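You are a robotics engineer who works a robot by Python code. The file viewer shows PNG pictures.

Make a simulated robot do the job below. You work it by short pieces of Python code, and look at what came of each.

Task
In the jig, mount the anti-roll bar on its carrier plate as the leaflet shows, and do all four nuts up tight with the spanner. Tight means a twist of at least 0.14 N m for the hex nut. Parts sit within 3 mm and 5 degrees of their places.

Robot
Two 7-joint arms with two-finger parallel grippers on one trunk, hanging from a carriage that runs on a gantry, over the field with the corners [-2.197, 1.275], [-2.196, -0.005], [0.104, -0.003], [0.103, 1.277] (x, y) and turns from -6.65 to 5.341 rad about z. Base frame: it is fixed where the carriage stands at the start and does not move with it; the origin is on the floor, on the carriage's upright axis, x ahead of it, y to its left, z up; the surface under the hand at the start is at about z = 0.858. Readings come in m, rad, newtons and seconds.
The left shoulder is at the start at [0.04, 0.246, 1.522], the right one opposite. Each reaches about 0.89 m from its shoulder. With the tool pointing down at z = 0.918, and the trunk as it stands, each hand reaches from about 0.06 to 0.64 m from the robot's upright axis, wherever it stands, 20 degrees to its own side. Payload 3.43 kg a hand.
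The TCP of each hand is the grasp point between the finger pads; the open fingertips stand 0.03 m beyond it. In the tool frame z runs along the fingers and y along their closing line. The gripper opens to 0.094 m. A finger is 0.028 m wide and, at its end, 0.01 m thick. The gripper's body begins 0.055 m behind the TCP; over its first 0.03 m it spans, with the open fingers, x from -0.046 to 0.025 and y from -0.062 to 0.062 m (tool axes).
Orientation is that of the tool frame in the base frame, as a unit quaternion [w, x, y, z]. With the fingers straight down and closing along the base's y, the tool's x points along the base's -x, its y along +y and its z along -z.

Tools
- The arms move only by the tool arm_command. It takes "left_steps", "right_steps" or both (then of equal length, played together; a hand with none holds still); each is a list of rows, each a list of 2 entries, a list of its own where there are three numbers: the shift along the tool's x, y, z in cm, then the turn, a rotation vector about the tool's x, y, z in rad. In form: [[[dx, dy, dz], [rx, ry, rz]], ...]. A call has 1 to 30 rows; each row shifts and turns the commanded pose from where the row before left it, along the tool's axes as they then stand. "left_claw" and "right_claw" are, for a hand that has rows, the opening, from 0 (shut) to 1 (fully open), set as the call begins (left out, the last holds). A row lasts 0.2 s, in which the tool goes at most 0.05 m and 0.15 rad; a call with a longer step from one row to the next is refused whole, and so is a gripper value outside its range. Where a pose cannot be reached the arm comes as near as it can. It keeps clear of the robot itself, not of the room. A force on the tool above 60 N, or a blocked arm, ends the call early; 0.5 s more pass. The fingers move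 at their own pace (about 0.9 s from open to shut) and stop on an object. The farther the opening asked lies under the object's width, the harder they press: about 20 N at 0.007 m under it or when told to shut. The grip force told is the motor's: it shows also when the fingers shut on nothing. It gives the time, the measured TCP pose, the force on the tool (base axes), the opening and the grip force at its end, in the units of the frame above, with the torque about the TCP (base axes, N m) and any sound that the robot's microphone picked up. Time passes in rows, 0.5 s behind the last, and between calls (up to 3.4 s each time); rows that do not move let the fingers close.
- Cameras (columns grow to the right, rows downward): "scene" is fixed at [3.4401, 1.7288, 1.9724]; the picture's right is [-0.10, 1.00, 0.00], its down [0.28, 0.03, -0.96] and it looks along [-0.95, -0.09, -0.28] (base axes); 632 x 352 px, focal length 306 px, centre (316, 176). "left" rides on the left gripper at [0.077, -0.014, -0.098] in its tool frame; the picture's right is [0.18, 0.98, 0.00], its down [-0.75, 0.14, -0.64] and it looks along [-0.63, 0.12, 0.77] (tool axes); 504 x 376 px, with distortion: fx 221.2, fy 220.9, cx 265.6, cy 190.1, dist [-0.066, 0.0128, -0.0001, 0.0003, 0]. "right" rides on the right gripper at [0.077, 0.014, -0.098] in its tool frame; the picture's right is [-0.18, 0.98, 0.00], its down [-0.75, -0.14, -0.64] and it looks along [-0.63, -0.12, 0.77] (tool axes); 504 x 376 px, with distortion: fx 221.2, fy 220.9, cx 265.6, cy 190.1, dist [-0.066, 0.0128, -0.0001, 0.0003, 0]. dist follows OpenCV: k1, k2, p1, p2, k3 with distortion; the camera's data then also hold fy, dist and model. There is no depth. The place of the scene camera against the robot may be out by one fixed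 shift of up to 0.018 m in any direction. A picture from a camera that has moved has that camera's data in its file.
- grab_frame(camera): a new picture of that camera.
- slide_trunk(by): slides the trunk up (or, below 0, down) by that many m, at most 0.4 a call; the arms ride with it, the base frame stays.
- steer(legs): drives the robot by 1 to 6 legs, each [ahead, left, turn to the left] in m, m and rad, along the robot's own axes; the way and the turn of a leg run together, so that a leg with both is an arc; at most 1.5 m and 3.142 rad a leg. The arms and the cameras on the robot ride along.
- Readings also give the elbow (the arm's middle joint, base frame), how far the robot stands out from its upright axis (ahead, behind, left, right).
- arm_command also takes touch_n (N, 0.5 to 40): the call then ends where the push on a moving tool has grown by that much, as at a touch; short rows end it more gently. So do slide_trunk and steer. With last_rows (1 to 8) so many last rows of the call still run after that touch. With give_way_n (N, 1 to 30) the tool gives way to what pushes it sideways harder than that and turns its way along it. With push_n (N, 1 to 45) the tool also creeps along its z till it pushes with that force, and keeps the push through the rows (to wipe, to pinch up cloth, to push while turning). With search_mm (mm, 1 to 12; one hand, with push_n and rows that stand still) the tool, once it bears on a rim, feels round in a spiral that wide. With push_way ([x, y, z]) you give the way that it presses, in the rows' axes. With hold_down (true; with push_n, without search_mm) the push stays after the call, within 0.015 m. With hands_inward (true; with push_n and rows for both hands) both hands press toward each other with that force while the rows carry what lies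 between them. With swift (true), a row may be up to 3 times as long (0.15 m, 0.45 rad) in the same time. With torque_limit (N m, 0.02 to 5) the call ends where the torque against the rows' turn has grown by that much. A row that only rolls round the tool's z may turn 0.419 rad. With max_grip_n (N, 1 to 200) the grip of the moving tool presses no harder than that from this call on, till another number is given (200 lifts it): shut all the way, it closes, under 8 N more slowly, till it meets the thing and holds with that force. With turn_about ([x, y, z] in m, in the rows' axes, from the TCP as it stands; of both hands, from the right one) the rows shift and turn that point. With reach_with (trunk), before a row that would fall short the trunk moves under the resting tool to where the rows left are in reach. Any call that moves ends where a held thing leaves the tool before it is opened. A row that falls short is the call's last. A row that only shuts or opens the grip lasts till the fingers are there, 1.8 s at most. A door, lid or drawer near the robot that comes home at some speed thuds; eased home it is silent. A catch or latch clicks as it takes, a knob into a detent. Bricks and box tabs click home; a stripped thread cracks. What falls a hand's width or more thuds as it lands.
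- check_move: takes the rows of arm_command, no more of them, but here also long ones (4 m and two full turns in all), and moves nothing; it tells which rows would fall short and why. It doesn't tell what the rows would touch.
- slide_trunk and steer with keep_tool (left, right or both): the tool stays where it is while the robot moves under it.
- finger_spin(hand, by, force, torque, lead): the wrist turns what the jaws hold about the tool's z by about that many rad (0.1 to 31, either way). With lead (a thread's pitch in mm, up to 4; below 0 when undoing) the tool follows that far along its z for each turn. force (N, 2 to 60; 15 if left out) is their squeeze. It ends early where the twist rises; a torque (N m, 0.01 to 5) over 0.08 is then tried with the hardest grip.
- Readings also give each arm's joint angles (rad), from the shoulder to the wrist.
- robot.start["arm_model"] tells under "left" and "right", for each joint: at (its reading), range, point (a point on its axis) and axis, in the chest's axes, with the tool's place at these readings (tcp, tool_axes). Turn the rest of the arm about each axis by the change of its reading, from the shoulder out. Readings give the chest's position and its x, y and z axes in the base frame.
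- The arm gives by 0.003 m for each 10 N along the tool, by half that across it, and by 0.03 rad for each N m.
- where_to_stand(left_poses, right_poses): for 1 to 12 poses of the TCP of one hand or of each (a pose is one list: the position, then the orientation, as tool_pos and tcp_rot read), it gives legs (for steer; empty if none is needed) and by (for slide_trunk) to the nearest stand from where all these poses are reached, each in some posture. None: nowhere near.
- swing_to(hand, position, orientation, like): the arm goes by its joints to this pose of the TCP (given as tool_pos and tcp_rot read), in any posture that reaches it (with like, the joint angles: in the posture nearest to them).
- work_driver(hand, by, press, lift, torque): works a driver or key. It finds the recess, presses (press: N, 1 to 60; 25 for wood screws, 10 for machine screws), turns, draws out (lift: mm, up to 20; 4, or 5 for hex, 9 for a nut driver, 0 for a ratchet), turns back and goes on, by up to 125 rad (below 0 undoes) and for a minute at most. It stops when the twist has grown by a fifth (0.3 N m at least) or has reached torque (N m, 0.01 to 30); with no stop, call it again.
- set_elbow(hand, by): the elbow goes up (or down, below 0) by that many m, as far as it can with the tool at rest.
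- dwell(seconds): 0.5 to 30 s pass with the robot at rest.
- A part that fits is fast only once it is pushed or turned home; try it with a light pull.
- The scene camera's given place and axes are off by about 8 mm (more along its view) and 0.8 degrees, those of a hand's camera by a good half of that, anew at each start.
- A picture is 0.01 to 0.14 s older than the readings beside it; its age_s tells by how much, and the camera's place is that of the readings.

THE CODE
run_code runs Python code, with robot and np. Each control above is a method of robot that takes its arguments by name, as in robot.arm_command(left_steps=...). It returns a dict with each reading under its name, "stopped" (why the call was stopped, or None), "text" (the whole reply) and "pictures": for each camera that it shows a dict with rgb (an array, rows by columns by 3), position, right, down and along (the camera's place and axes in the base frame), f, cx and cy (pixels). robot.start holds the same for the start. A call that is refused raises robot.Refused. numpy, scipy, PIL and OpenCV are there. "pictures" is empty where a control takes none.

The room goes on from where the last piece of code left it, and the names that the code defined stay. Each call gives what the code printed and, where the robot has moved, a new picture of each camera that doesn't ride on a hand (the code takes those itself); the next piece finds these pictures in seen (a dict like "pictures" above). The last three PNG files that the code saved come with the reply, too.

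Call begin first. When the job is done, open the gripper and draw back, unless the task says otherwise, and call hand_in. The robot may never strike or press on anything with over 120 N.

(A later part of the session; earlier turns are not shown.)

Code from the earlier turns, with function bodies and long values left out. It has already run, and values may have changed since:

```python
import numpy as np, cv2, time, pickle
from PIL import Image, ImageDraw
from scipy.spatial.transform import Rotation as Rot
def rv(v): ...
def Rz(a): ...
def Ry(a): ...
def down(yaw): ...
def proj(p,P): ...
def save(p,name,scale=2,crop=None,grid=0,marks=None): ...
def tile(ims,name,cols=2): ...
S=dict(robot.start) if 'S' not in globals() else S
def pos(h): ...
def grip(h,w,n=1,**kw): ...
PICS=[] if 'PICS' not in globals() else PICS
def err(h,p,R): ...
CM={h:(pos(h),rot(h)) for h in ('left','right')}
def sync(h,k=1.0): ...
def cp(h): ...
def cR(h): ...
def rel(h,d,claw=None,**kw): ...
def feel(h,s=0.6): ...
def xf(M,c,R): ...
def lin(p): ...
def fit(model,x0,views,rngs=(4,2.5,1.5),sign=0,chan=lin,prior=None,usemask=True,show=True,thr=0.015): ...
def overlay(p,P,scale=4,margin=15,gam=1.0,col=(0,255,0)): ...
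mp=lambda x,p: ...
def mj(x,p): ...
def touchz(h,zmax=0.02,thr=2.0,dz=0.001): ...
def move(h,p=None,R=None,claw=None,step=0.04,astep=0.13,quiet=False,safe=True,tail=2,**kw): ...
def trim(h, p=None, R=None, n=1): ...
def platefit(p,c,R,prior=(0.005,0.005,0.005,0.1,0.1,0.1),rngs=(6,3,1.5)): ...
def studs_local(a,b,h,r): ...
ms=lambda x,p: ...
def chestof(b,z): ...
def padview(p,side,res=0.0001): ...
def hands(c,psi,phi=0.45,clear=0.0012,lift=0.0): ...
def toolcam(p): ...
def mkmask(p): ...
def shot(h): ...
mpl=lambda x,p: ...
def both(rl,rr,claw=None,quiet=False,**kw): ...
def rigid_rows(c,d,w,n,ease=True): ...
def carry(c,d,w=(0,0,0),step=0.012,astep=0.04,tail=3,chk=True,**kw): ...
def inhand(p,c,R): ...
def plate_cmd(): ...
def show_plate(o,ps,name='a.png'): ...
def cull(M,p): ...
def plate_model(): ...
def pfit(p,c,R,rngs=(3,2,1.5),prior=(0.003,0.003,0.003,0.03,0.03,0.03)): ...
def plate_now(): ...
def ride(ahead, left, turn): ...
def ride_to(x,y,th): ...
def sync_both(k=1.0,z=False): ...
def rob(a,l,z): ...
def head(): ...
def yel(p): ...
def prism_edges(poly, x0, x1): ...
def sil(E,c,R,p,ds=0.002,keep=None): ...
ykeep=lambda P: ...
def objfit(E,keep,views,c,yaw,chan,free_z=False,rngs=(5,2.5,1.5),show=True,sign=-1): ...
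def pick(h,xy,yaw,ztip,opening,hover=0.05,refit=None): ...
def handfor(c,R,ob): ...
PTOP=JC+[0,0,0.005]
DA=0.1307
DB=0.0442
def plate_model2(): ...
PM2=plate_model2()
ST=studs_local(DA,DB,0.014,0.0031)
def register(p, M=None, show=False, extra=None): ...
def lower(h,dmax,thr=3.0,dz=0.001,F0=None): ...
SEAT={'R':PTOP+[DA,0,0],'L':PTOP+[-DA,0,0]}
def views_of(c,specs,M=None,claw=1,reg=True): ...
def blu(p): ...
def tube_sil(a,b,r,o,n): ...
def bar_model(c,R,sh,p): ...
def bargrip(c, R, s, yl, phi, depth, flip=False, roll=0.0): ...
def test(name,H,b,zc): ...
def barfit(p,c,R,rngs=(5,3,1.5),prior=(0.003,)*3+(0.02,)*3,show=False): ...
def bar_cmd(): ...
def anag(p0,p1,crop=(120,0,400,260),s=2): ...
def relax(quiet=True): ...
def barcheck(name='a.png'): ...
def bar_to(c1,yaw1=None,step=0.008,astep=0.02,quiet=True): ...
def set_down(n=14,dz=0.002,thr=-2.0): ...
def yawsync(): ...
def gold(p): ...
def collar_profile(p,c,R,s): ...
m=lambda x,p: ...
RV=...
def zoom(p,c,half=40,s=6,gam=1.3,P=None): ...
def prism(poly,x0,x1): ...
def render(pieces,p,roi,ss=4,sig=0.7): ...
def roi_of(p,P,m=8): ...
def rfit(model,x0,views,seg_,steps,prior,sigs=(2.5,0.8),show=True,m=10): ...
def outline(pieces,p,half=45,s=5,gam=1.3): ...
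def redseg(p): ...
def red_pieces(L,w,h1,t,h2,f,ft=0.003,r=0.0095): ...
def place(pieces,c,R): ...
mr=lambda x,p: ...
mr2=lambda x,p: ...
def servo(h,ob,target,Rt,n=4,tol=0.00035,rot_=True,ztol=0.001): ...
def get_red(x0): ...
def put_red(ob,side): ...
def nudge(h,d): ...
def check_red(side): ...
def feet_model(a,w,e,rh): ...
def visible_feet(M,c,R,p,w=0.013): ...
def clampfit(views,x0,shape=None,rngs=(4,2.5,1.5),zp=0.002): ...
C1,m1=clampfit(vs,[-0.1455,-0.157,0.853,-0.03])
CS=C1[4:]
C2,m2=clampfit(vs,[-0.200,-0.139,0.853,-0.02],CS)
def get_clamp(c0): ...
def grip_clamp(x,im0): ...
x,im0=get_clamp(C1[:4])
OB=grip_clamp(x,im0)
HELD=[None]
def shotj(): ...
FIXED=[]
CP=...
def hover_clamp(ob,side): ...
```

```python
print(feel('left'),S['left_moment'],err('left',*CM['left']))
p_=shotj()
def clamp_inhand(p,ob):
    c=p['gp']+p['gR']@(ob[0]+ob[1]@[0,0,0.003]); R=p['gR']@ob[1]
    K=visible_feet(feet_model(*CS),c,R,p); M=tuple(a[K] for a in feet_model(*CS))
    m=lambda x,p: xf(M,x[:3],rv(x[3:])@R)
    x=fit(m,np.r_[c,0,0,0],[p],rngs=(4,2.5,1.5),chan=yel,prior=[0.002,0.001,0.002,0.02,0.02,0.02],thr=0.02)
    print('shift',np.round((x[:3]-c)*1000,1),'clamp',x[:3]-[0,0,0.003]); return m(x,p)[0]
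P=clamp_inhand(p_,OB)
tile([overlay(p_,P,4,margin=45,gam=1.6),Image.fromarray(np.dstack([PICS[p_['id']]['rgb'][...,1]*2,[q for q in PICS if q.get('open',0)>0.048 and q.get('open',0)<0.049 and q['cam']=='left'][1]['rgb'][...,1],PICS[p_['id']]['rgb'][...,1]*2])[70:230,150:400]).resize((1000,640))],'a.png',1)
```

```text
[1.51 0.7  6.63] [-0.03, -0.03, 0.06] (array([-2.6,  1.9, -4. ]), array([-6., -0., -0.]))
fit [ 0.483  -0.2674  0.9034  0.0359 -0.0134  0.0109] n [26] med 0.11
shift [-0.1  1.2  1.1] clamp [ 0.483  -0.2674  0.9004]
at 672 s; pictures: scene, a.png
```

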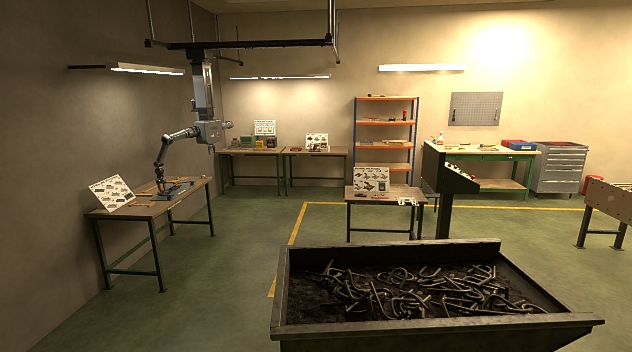

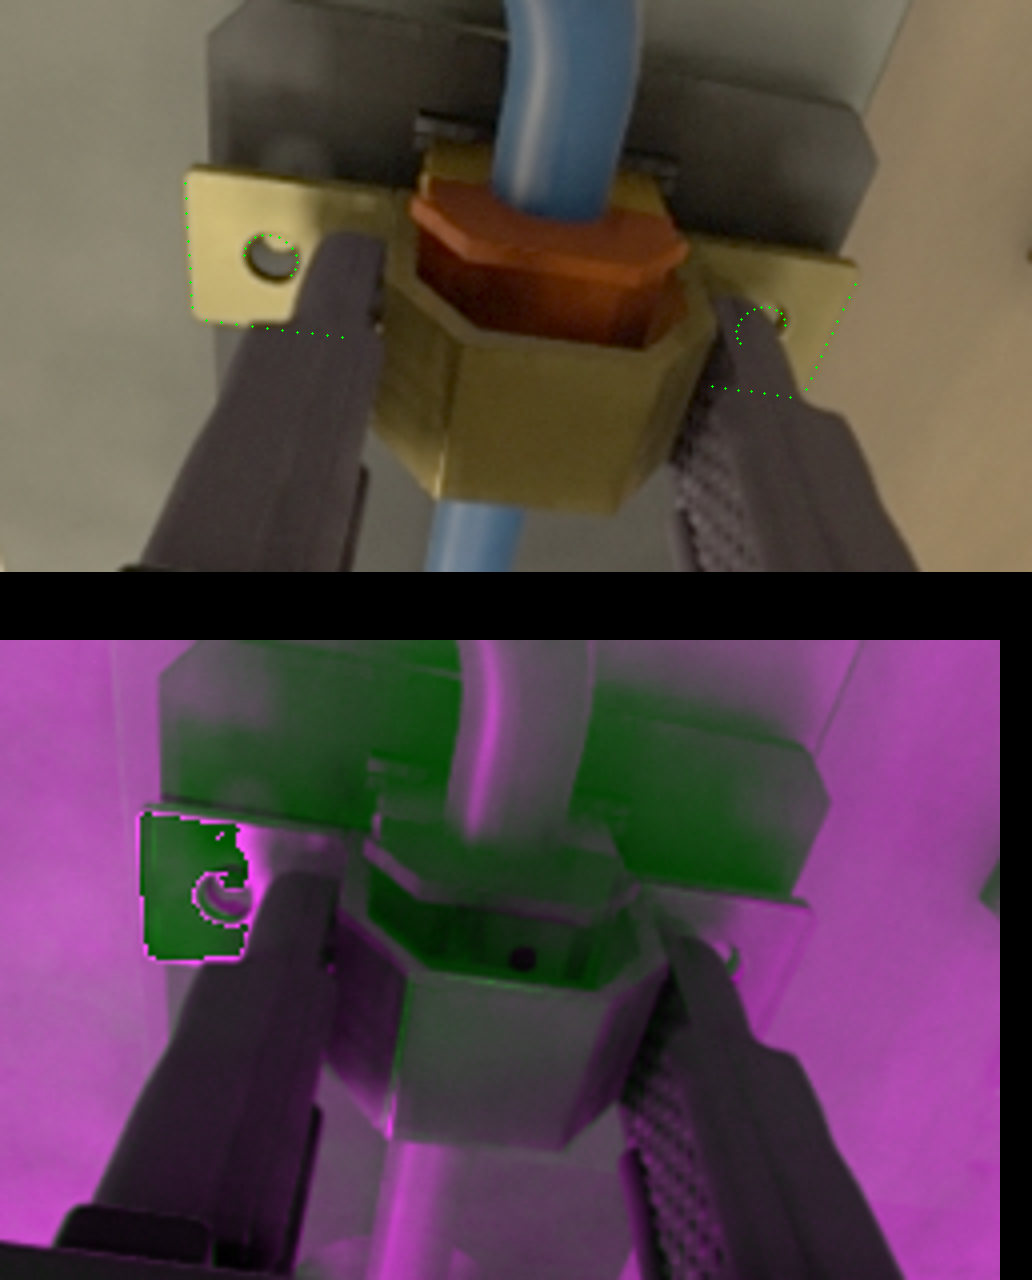

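```python
nudge('left',(0,0,0.004)); print(feel('left'))
ks=[q for q in PICS if 'reg' in q and q['cam']=='left' and 0.048<q['open']<0.0495]
print([round(q['gp'][2],4) for q in ks])
p_=shotj()
ims=[]
for q in (ks[0],ks[2],ks[-1],p_):
    P=np.r_[xf(ST,PTOP,np.eye(3))[0],xf(PM2,PTOP,np.eye(3))[0]]
    ims.append(zoom(q,PTOP+[DA,DB,0.014],22,10,1.5,P))
for q in (ks[0],ks[2],ks[-1],p_):
    ims.append(zoom(q,PTOP+[DA,-DB,0.014],22,10,1.5,P))
tile(ims,'a.png',4)
```

```text
[-0.16 -0.24 -1.44]
[np.float64(0.9828), np.float64(0.9805), np.float64(0.9797), np.float64(0.9666), np.float64(0.955), np.float64(0.9542), np.float64(0.9517), np.float64(0.9477)]
at 674 s; pictures: scene, a.png
```

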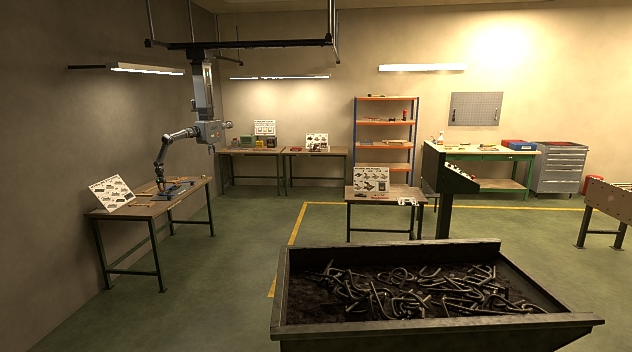

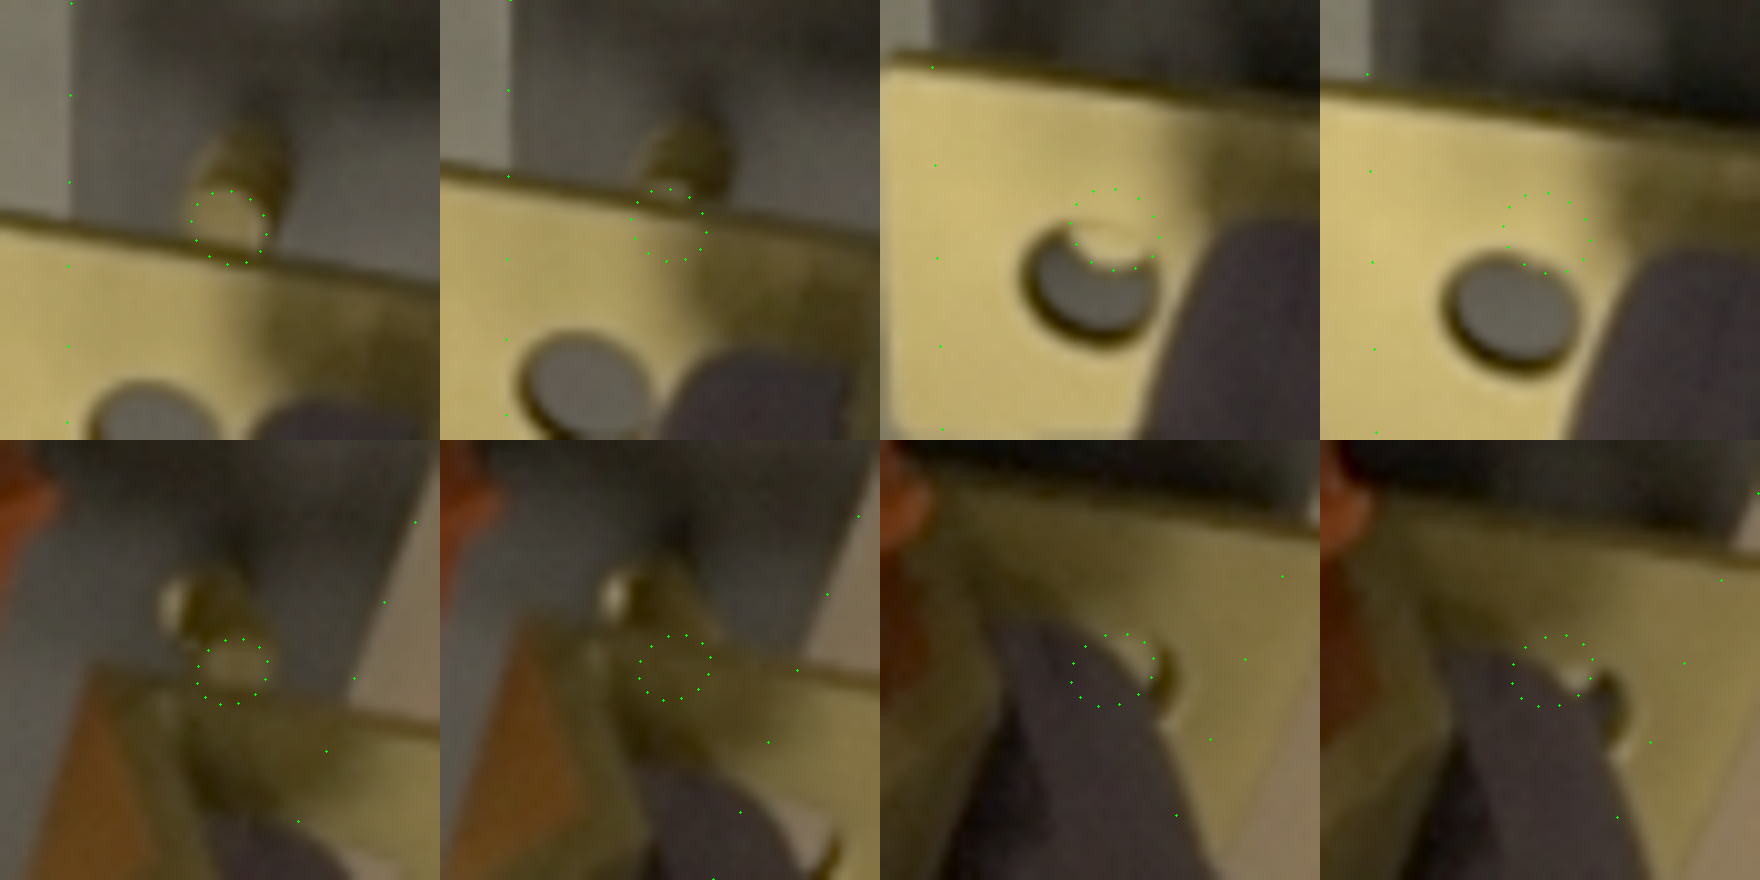

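```python
def servo(h,ob,target,Rt,n=4,tol=0.00035,rot_=True,ztol=0.001,zmax=0.004,shot_=None):
    for i in range(n):
        p=(shot_ or shotj)(); c=p['gp']+p['gR']@ob[0]; R=p['gR']@ob[1]
        d=target-c; w=Rot.from_matrix(Rt@R.T).as_rotvec(); F=np.array(S.get(h+'_mean force',S[h+'_ft_force']))
        print('servo d',np.round(d*1000,2),'w',np.round(w*1000,1),'reg',np.round(p['reg']*1000,1),'F',F.round(1))
        if np.linalg.norm(d[:2])<tol and abs(d[2])<ztol and (np.abs(w).max()<0.012 or not rot_): break
        if i==n-1: break
        w=w*(np.abs(w)>0.005)*rot_; g=0.8; dd=d.copy(); dd[2]=np.clip(dd[2],-zmax,zmax)
        if abs(dd[2])<ztol or (F[2]>1.5 and dd[2]<0): dd[2]=0
        move(h,cp(h)+g*dd+(np.eye(3)-rv(g*w))@(cR(h)@ob[0]),rv(g*w)@cR(h),quiet=True,safe=False,k=0,step=0.005,tail=3)
    return p,d
q=ks[-1]; print('at contact',q['gp']+q['gR']@OB[0]-SEAT['R'])
T=SEAT['R']
p_,d=servo('left',OB,T+[0,0,0.017],np.eye(3),n=6,ztol=0.001)
F=lower('left',0.007,2.0,F0=np.zeros(3))
p_=shotj(); print('clamp',p_['gp']+p_['gR']@OB[0]-T)
P=xf(ST,PTOP,np.eye(3))[0]
tile([zoom(p_,PTOP+[DA,s*DB,0.014],22,10,1.5,P) for s in (1,-1)],'a.png',2)
```

```text
at contact [-0.0012 -0.0007  0.0146]
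servo d [ 1.37  0.68 -1.65] w [0.1 0.6 5.2] reg [-1.8  0.2 -1.3  0.4  0.9  0.2] F [-0.2 -0.2 -1.4]
servo d [ 0.52  0.33 -0.17] w [1.2 0.2 7.6] reg [-2.  -0.1 -1.3  0.7  0.7  2.3] F [-0.2  0.3 -1.4]
  (off by 0.0060 m 0.011 rad)
servo d [ 0.5  -0.01  0.13] w [ 2.9 -0.6 -2.2] reg [-2.8 -0.8 -0.6  0.1  1.   1.1] F [-0.  -1.3 -1.5]
servo d [ 0.11  0.07 -0.2 ] w [ 1.9  0.7 -3.2] reg [-1.4  0.4 -1.1  0.4  0.9 -0.1] F [-0.2 -0.4 -1.8]
lowered 7 steps; z 0.9417 F [-0.14 -0.06 -1.18]
clamp [-0.0013  0.0002  0.0092]
at 683 s; pictures: scene, a.png
```

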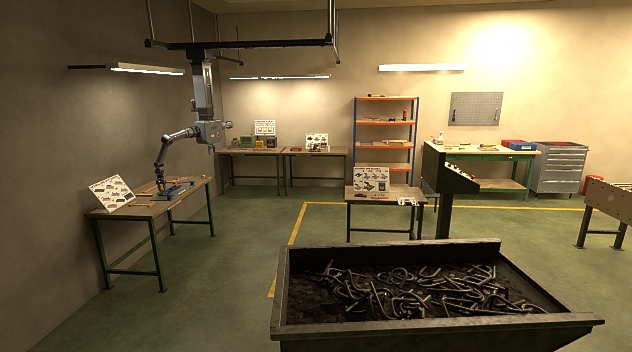

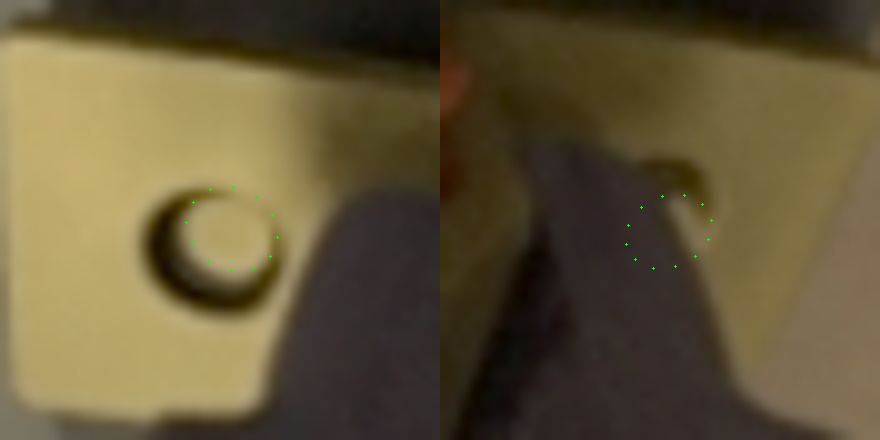

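```python
def lower_c(h,dmax,thr=4.0,dz=0.001,F0=np.zeros(3),comply=0.00012):
    adj=np.zeros(3)
    for i in range(int(round(dmax/dz))):
        r=nudge(h,np.array([0,0,-dz])+adj); F=np.array(r[h+'_mean force'])-F0
        adj=np.r_[F[:2]*(np.abs(F[:2])>1.0)*comply,0]
        if F[2]>thr: break
    print('lowered',i+1,'steps; z',pos(h)[2],'F',F); return F
F=lower_c('left',0.013,5.0,F0=np.array([0,0,-1.3]))
p_=shotj(); print('clamp',p_['gp']+p_['gR']@OB[0]-T)
save(p_,'a.png',4,crop=(140,50,410,240))
```

```text
lowered 12 steps; z 0.931 F [-1.32  2.02  9.23]
clamp [-0.0003  0.0001 -0.0005]
at 694 s; pictures: scene, a.png
```

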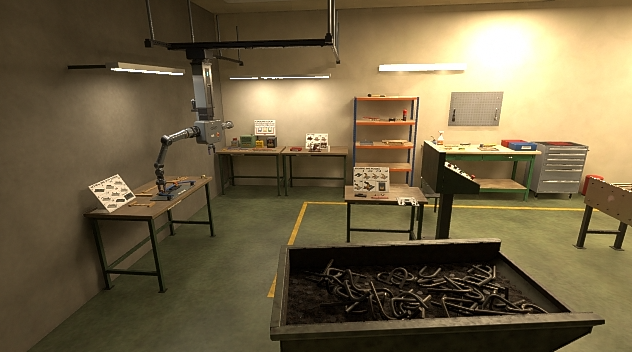

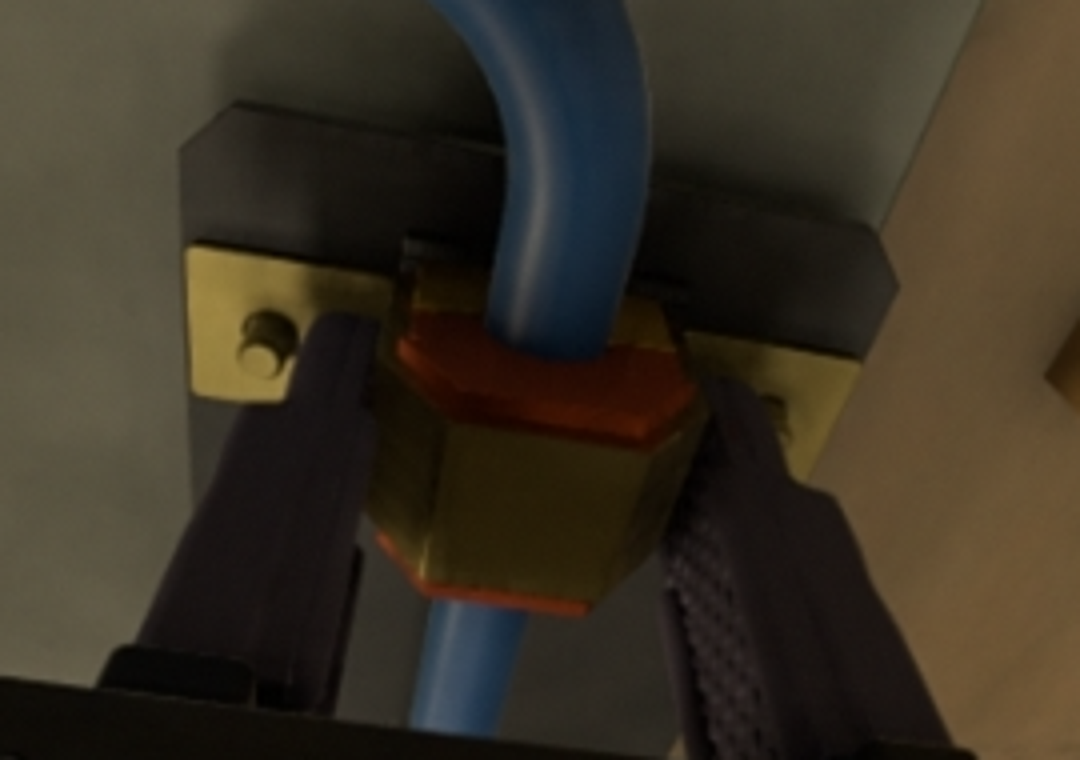

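```python
nudge('left',(0,0,0.0015)); grip('left',0.056,3); sync('left',0.6); rel('left',(0,0,0.06),step=0.012,quiet=True)
HELD[0]=None; FIXED=place(CP,SEAT['R'],np.eye(3))
move('left',(0.05,-0.25,1.0),down(np.pi),quiet=True)
x,im0=get_clamp(C2[:4])
uv=proj(PICS[-1],np.array([x[0],x[1],0.893])).astype(int); print(PICS[-1]['rgb'][uv[1],uv[0]])
```

```text
l p=[ 0.4838 -0.2672  0.9311] z=[-0.004 -0.008 -1.   ] yaw=-3.134 F=[-0.2, 0.3, 0.2] M=[-0.06, -0.02, 0.06] open=0.0556 grip=0.1 t=696 {'left_mean force': [0.0, 0.36, 0.23], 'right_mean force': [-0.13, -0.25, -0.11]}
trim (array([ 0.5, -1.6, -0.8]), array([ 1.5, -3. ,  1.5]))
fit [-0.1971 -0.1378  0.8536 -0.0205] n [31] med 0.22
[80 64 28]
at 704 s; pictures: scene, a.png
```

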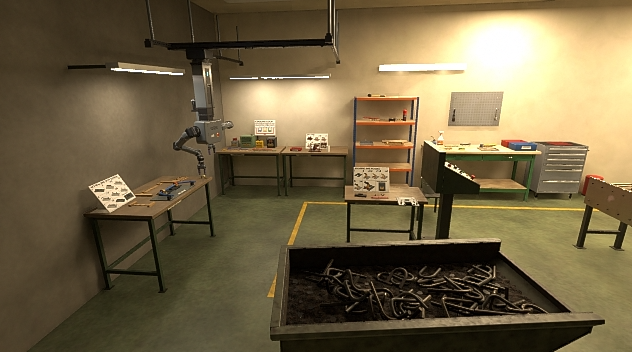

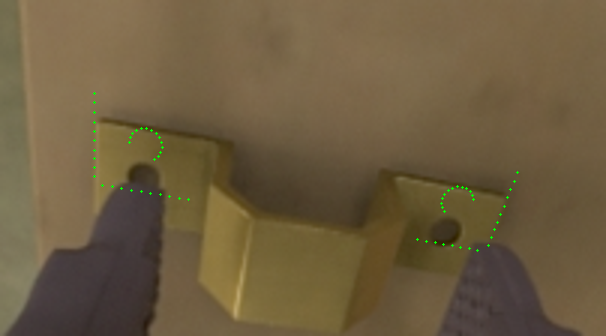

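```python
x,m=clampfit([RV[2],RV[4],RV[5]],[-0.209,-0.137,0.853,-0.02],CS,rngs=(5,3,1.5))
x,im0=get_clamp(x[:4])
```

```text
fit [-0.2078 -0.1357  0.8534 -0.0214] n [32, 61, 44] med 0.15
trim (array([-0.1,  0.2, -0.3]), array([ 1.5,  3. , -3.5]))
fit [-0.2077 -0.136   0.8533 -0.0189] n [52] med 0.13
at 707 s; pictures: scene, a.png
```

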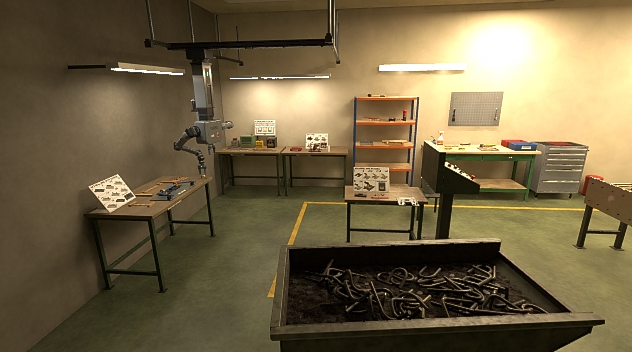

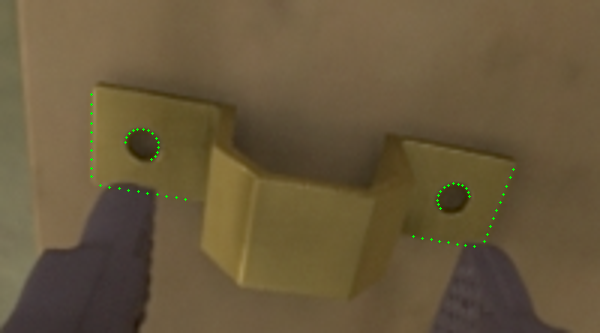

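```python
OB=grip_clamp(x,im0)
HELD[0]=place(CP,*OB); T=SEAT['L']; Rt=Rz(np.pi)
move('left',(0.05,-0.27,1.01),down(np.pi/2),quiet=True)
p,R=handfor(T+[0,0,0.065],Rt,OB)
move('left',p,R,quiet=True); move('left',p-[0,0,0.02],R,step=0.012,quiet=True,tail=4)
p_,d=servo('left',OB,T+[0,0,0.043],Rt,n=4,ztol=0.002,tol=0.0006)
F=lower_c('left',0.006,1.5,dz=0.002,F0=np.array([0,0,-1.3]))
p_,d=servo('left',OB,T+[0,0,0.036],Rt,n=4,ztol=0.002,tol=0.0005)
P=np.r_[xf(ST,PTOP,np.eye(3))[0],xf(PM2,PTOP,np.eye(3))[0]]
overlay(p_,P,3,gam=1.6).save('b.png')
```

```text
trim (array([-0.9,  0.2,  0.4]), array([1.5, 1.5, 3.6]))
l p=[-0.2095 -0.1358  0.8996] z=[ 0.004  0.002 -1.   ] yaw=3.124 F=[0.7, 0.0, 0.0] M=[0.0, 0.01, -0.03] open=0.0490 grip=19.9 t=711 {'left_mean force': [0.1, -0.03, 0.19], 'right_mean force': [0.1, -0.12, 0.19]}
fit [-0.2073 -0.1356  0.8541 -0.0213] n [33] med 0.15
[0.002  0.0001 0.0486] [[ 1.      0.0047  0.0039]
 [ 0.0045 -1.     -0.0023]
 [ 0.0039  0.0023 -1.    ]]
servo d [ 1.78 -1.27 -4.88] w [-2.8  1.3  0.8] reg [ 1.5  0.8 -1.7 -0.1 -0.7  1.1] F [ 0.2  0.2 -1.4]
servo d [-0.02  0.17 -1.34] w [-1.6  1.2  0.3] reg [ 1.4 -0.2 -1.4 -0.2 -0.9 -0.3] F [-0.2  0.1 -1.7]
lowered 3 steps; z 0.9699 F [-0.11  0.3  -0.16]
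servo d [-0.72  0.75 -1.72] w [-2.6  2.2  0.9] reg [ 1.5 -0.6 -1.2 -1.  -0.9  1.1] F [-0.1  0.3 -1.5]
servo d [ 0.34  0.97 -2.33] w [-2.4  1.5  0.7] reg [ 1.6 -0.6 -1.1 -0.8 -0.9  0.3] F [ 0.   0.1 -1.3]
servo d [-0.43  0.03  0.32] w [-2.   2.5  0.3] reg [ 1.8 -0.4 -0.8 -0.6 -1.3  1.7] F [ 0.4 -0.  -1.5]
at 725 s; pictures: scene, a.png, b.png
```

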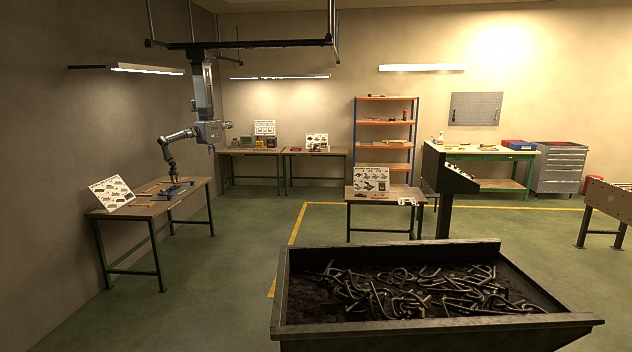

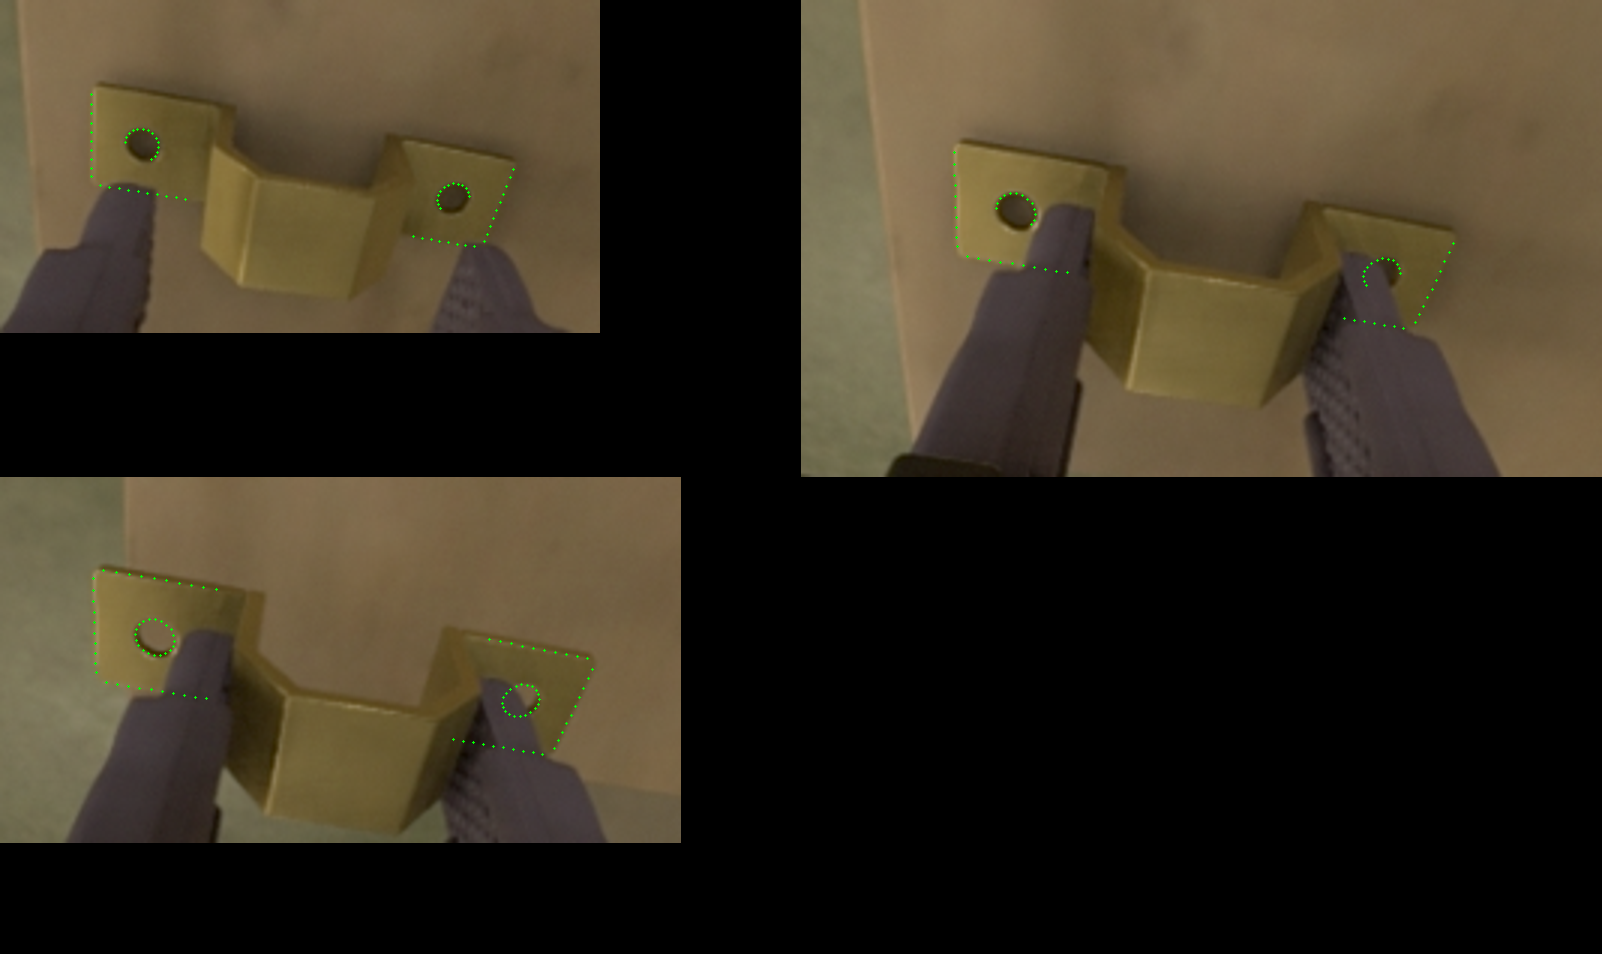

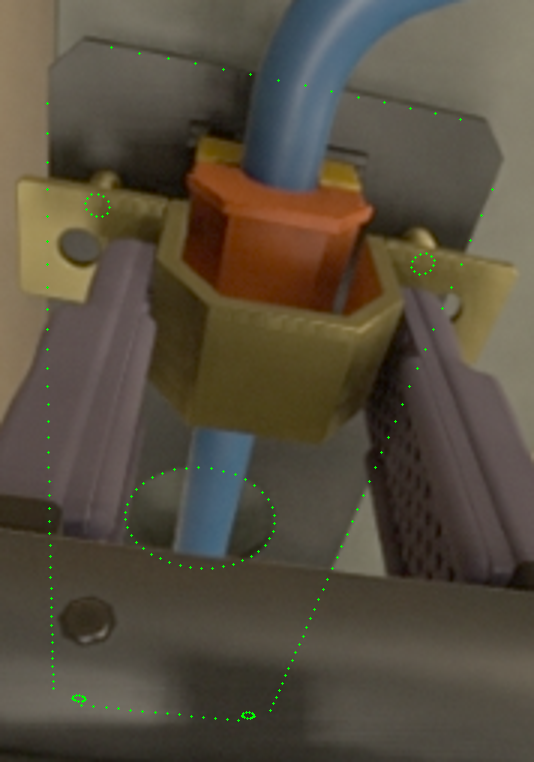

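```python
W0=np.array([0,0,-1.4])
F=lower_c('left',0.009,2.0,dz=0.0015,F0=W0)
if F[2]<2:
    p_,d=servo('left',OB,T+[0,0,0.027],Rt,n=3,ztol=0.003,tol=0.0005)
    F=lower_c('left',0.009,2.0,dz=0.0015,F0=W0)
if F[2]<2:
    p_,d=servo('left',OB,T+[0,0,0.017],Rt,n=5,ztol=0.001,tol=0.0004)
    F=lower_c('left',0.021,4.0,dz=0.001,F0=W0)
p_=shotj(); print('clamp',p_['gp']+p_['gR']@OB[0]-T)
save(p_,'a.png',4,crop=(140,50,410,240))
```

```text
lowered 6 steps; z 0.9581 F [-0.05  0.08  0.06]
servo d [ 0.03 -0.39  1.09] w [-1.1  2.2 -0.7] reg [ 1.9 -0.1 -0.9 -0.2 -1.2  0.3] F [-0.   0.1 -1.3]
lowered 4 steps; z 0.9544 F [-0.02  0.46  3.64]
clamp [0.     0.0002 0.0216]
at 734 s; pictures: scene, a.png
```

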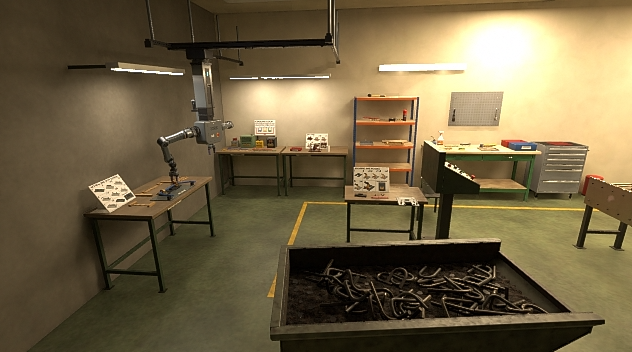

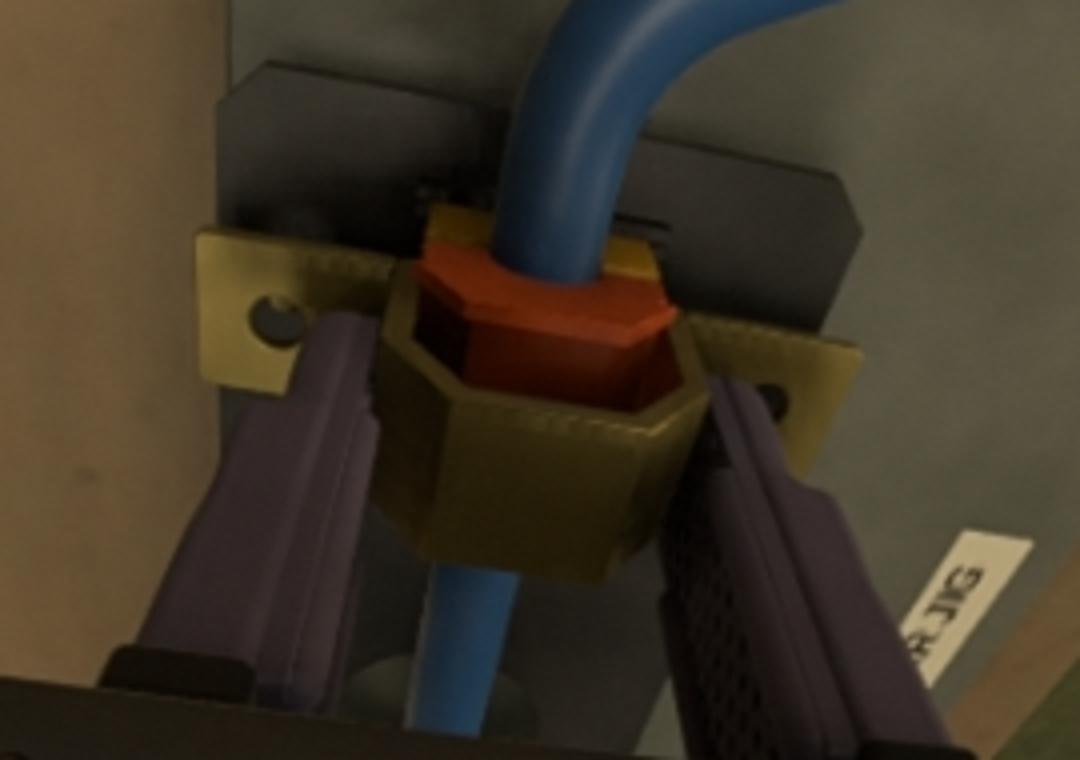

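```python
for dy in (0.0004,0.0004,0.0004):
    r=nudge('left',(0,dy,0)); F=np.array(r['left_mean force'])-W0; print(F,pos('left'))
    if F[2]<1: break
F=lower_c('left',0.004,2.5,dz=0.001,F0=W0)
p_=shotj(); print('clamp',p_['gp']+p_['gR']@OB[0]-T)
if F[2]<2:
    p_,d=servo('left',OB,T+[0,0.0003,0.0175],Rt,n=4,ztol=0.002,tol=0.0004,rot_=False)
    F=lower_c('left',0.021,4.0,dz=0.001,F0=W0)
    p_=shotj(); print('clamp',p_['gp']+p_['gR']@OB[0]-T)
save(p_,'a.png',4,crop=(140,50,410,240))
```

```text
[-0.07  0.14  3.81] [ 0.2264 -0.267   0.9544]
[-0.08  0.36  3.7 ] [ 0.2264 -0.267   0.9544]
[-0.28  0.1   3.97] [ 0.2264 -0.2671  0.9544]
lowered 1 steps; z 0.9544 F [0.13 0.29 4.02]
clamp [0.0003 0.0001 0.0215]
at 738 s; pictures: scene, a.png
```

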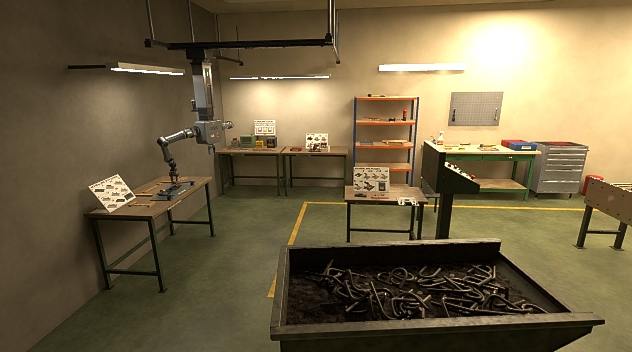

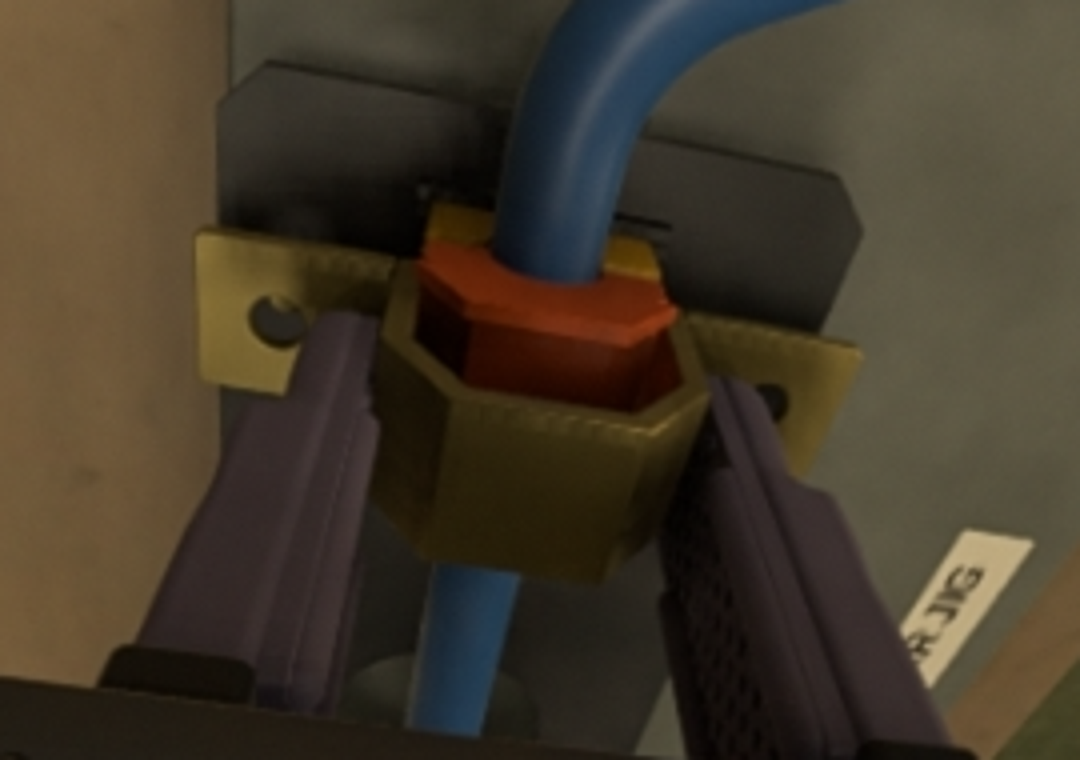

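```python
nudge('left',(0,0,0.004))
p_,d=servo('left',OB,T+[0,0.0007,0.0235],Rt,n=5,ztol=0.0015,tol=0.0003,rot_=False)
F=lower_c('left',0.006,2.5,dz=0.001,F0=W0)
p_=shotj(); print('clamp',p_['gp']+p_['gR']@OB[0]-T,S['left_moment'])
save(p_,'a.png',4,crop=(140,50,410,240))
```

```text
servo d [0.93 0.44 0.47] w [-3.2  2.3  0.7] reg [ 1.5 -0.1 -0.4 -0.5 -1.1  1.3] F [-0.1 -0.  -1.6]
servo d [-0.    0.37 -0.1 ] w [-2.1  1.3  0.9] reg [ 2.3  0.1 -0.8 -0.6 -0.8  1.5] F [-0.  -0.3 -1.6]
servo d [-0.08  0.36  0.01] w [-2.   1.4  0.6] reg [ 2.3  0.1 -0.7 -0.6 -0.8  1.3] F [-0.  -0.3 -1.7]
servo d [ 0.28  0.34 -0.21] w [1.2 1.5 0. ] reg [ 1.6 -0.3 -0.7 -0.7 -0.9  1.1] F [-0.  -1.8 -1.3]
servo d [-0.27  0.13 -0.92] w [3.2 2.  0.6] reg [ 0.6  0.2 -1.4 -0.3 -0.8  1.1] F [-0.5 -2.3 -1.8]
lowered 4 steps; z 0.9534 F [-1.   -2.14  3.99]
clamp [0.0004 0.0005 0.0215] [-0.15, 0.01, 0.01]
at 746 s; pictures: scene, a.png
```

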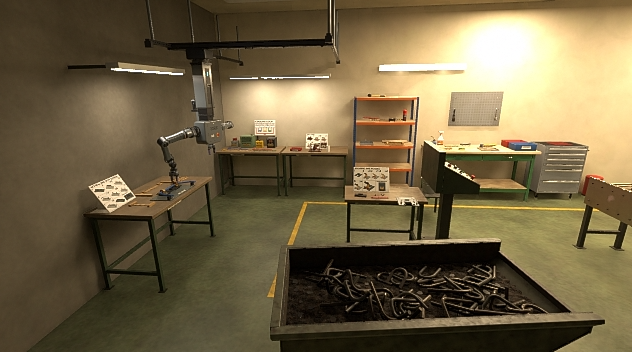

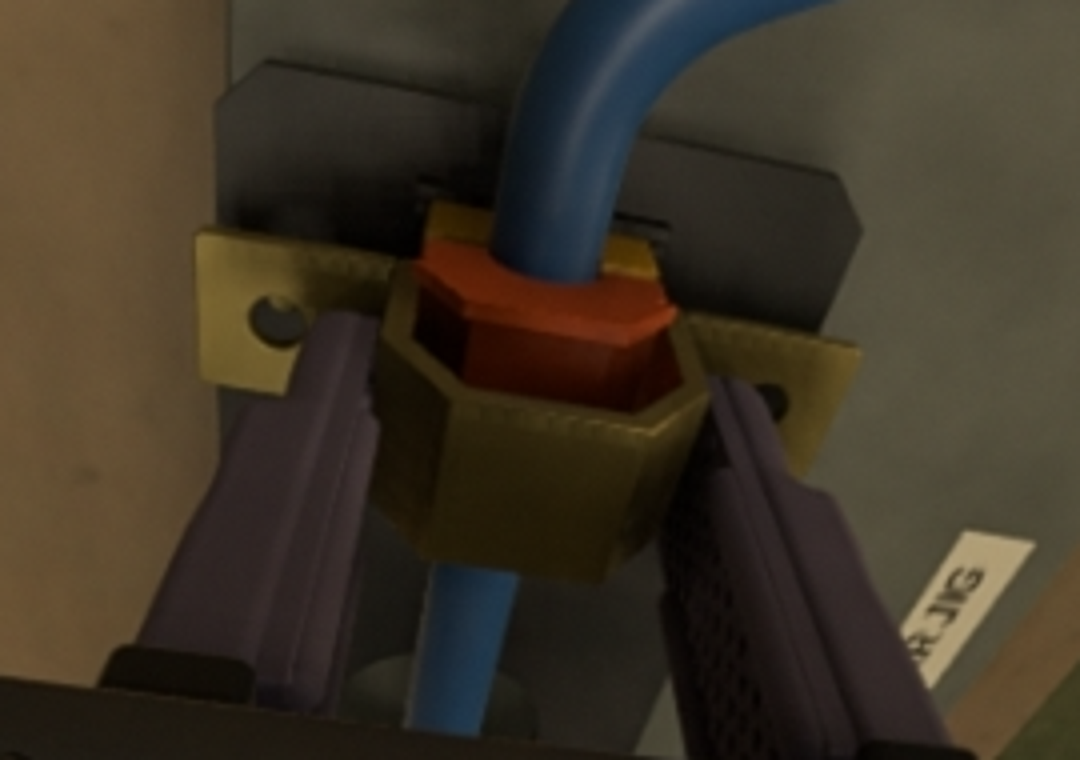

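```python
nudge('left',(0,0,0.003))
for i in range(7):
    r=nudge('left',(0,-0.0004,0)); F=np.array(r['left_mean force'])-W0; print(F,pos('left'))
    if F[1]>0.9: break
p_=shotj(); print('clamp',p_['gp']+p_['gR']@OB[0]-T)
F=lower_c('left',0.006,2.5,dz=0.001,F0=W0,comply=0)
p_=shotj(); print('clamp',p_['gp']+p_['gR']@OB[0]-T,S['left_moment'])
```

```text
[-0.49 -2.82 -0.36] [ 0.2274 -0.2674  0.9545]
[-0.01 -2.78 -0.81] [ 0.2274 -0.2673  0.955 ]
[ 0.15 -1.53  0.05] [ 0.2275 -0.2675  0.9545]
[ 0.11 -0.57 -0.18] [ 0.2273 -0.2675  0.9543]
[-0.04 -0.13 -0.19] [ 0.2273 -0.2675  0.9543]
[ 0.   -0.57 -0.22] [ 0.2273 -0.2675  0.9543]
[-0.19 -0.06 -0.24] [ 0.2265 -0.2676  0.9549]
clamp [ 0.0001 -0.0003  0.0227]
lowered 6 steps; z 0.9492 F [ 0.19 -0.21 -0.65]
clamp [ 0.0005 -0.0002  0.0162] [0.03, 0.02, 0.03]
at 759 s; pictures: scene
```

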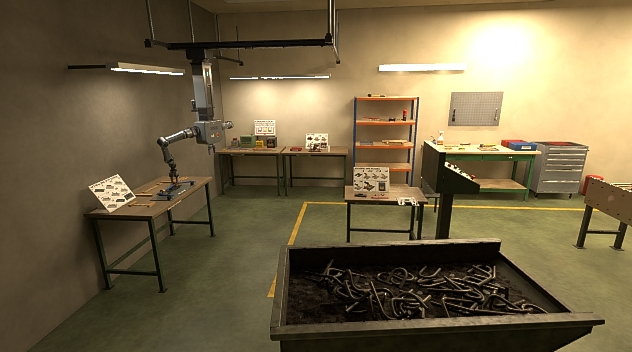

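```python
F=lower_c('left',0.021,4.0,dz=0.001,F0=W0)
p_=shotj(); print('clamp',p_['gp']+p_['gR']@OB[0]-T,S['left_moment'])
save(p_,'a.png',4,crop=(140,50,410,240))
```

```text
lowered 16 steps; z 0.9341 F [-0.18  1.6   5.2 ]
clamp [ 0.0011 -0.0007  0.0014] [0.04, 0.07, 0.0]
at 773 s; pictures: scene, a.png
```

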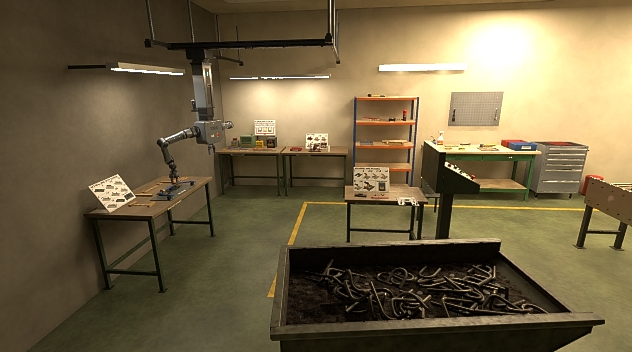

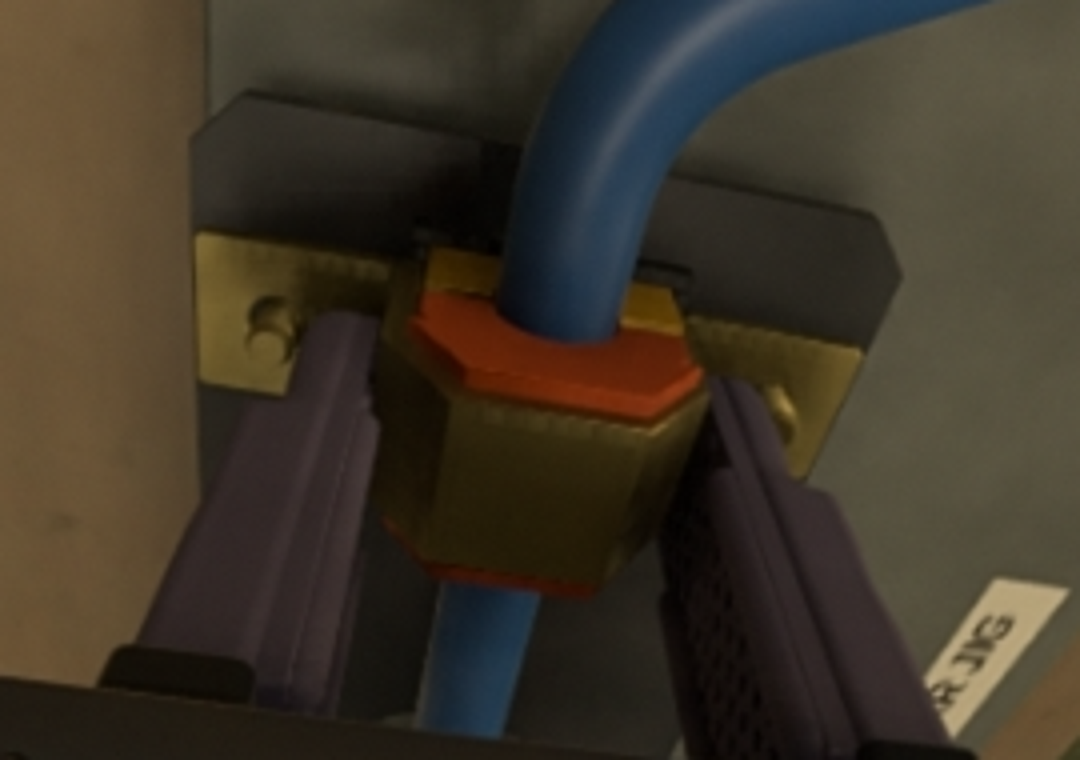

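```python
nudge('left',(0,0,0.001)); grip('left',0.056,3); sync('left',0.6); rel('left',(0,0,0.06),step=0.012,quiet=True)
HELD[0]=None; FIXED=place(CP,SEAT['R'],np.eye(3))+place(CP,SEAT['L'],np.eye(3))
CV={}; ims=[]
for side,specs in (('L',[(0,0,0.99,0.0,-0.1),(0,-0.03,0.99,0.5,-0.1),(0,0,0.99,1.0,-0.1)]),('R',[(0,0,0.99,1.0,-0.1),(0,-0.03,0.99,0.5,-0.1),(0,0,0.99,0.0,-0.1)])):
    vs=[]
    for (dx,dy,z,yaw,tilt) in specs:
        try:
            move('left',(SEAT[side][0]+dx,SEAT[side][1]+dy,z),down(yaw*np.pi)@Ry(tilt),quiet=True,claw=1); vs.append(shotj())
        except RuntimeError as e: print(str(e)[:100])
    CV[side]=vs
    x,m=clampfit(vs,np.r_[SEAT[side]+[0,0,0.003],0],CS,rngs=(3,2,1.5)); print(side,x[:3]-SEAT[side])
    ims+=[zoom(p_,SEAT[side]+[0,0,0.012],75,3,1.5,m(x,p_)[0]) for p_ in vs]
tile(ims,'a.png',3)
```

```text
l p=[ 0.2273 -0.2685  0.9332] z=[-0.002 -0.002 -1.   ] yaw=0.006 F=[-0.1, -0.6, -0.2] M=[-0.03, 0.01, -0.03] open=0.0558 grip=0.1 t=775 {'left_mean force': [0.13, 0.12, -0.04], 'right_mean force': [0.1, -0.05, 0.18]}
fit [ 0.2236 -0.2684  0.8884  0.0012] n [61, 31, 58] med 0.29
L [ 0.0007 -0.0005  0.0036]
fit [ 0.4847 -0.2678  0.8886  0.0026] n [62, 30, 60] med 0.19
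R [0.0004 0.0001 0.0038]
at 792 s; pictures: scene, a.png
```

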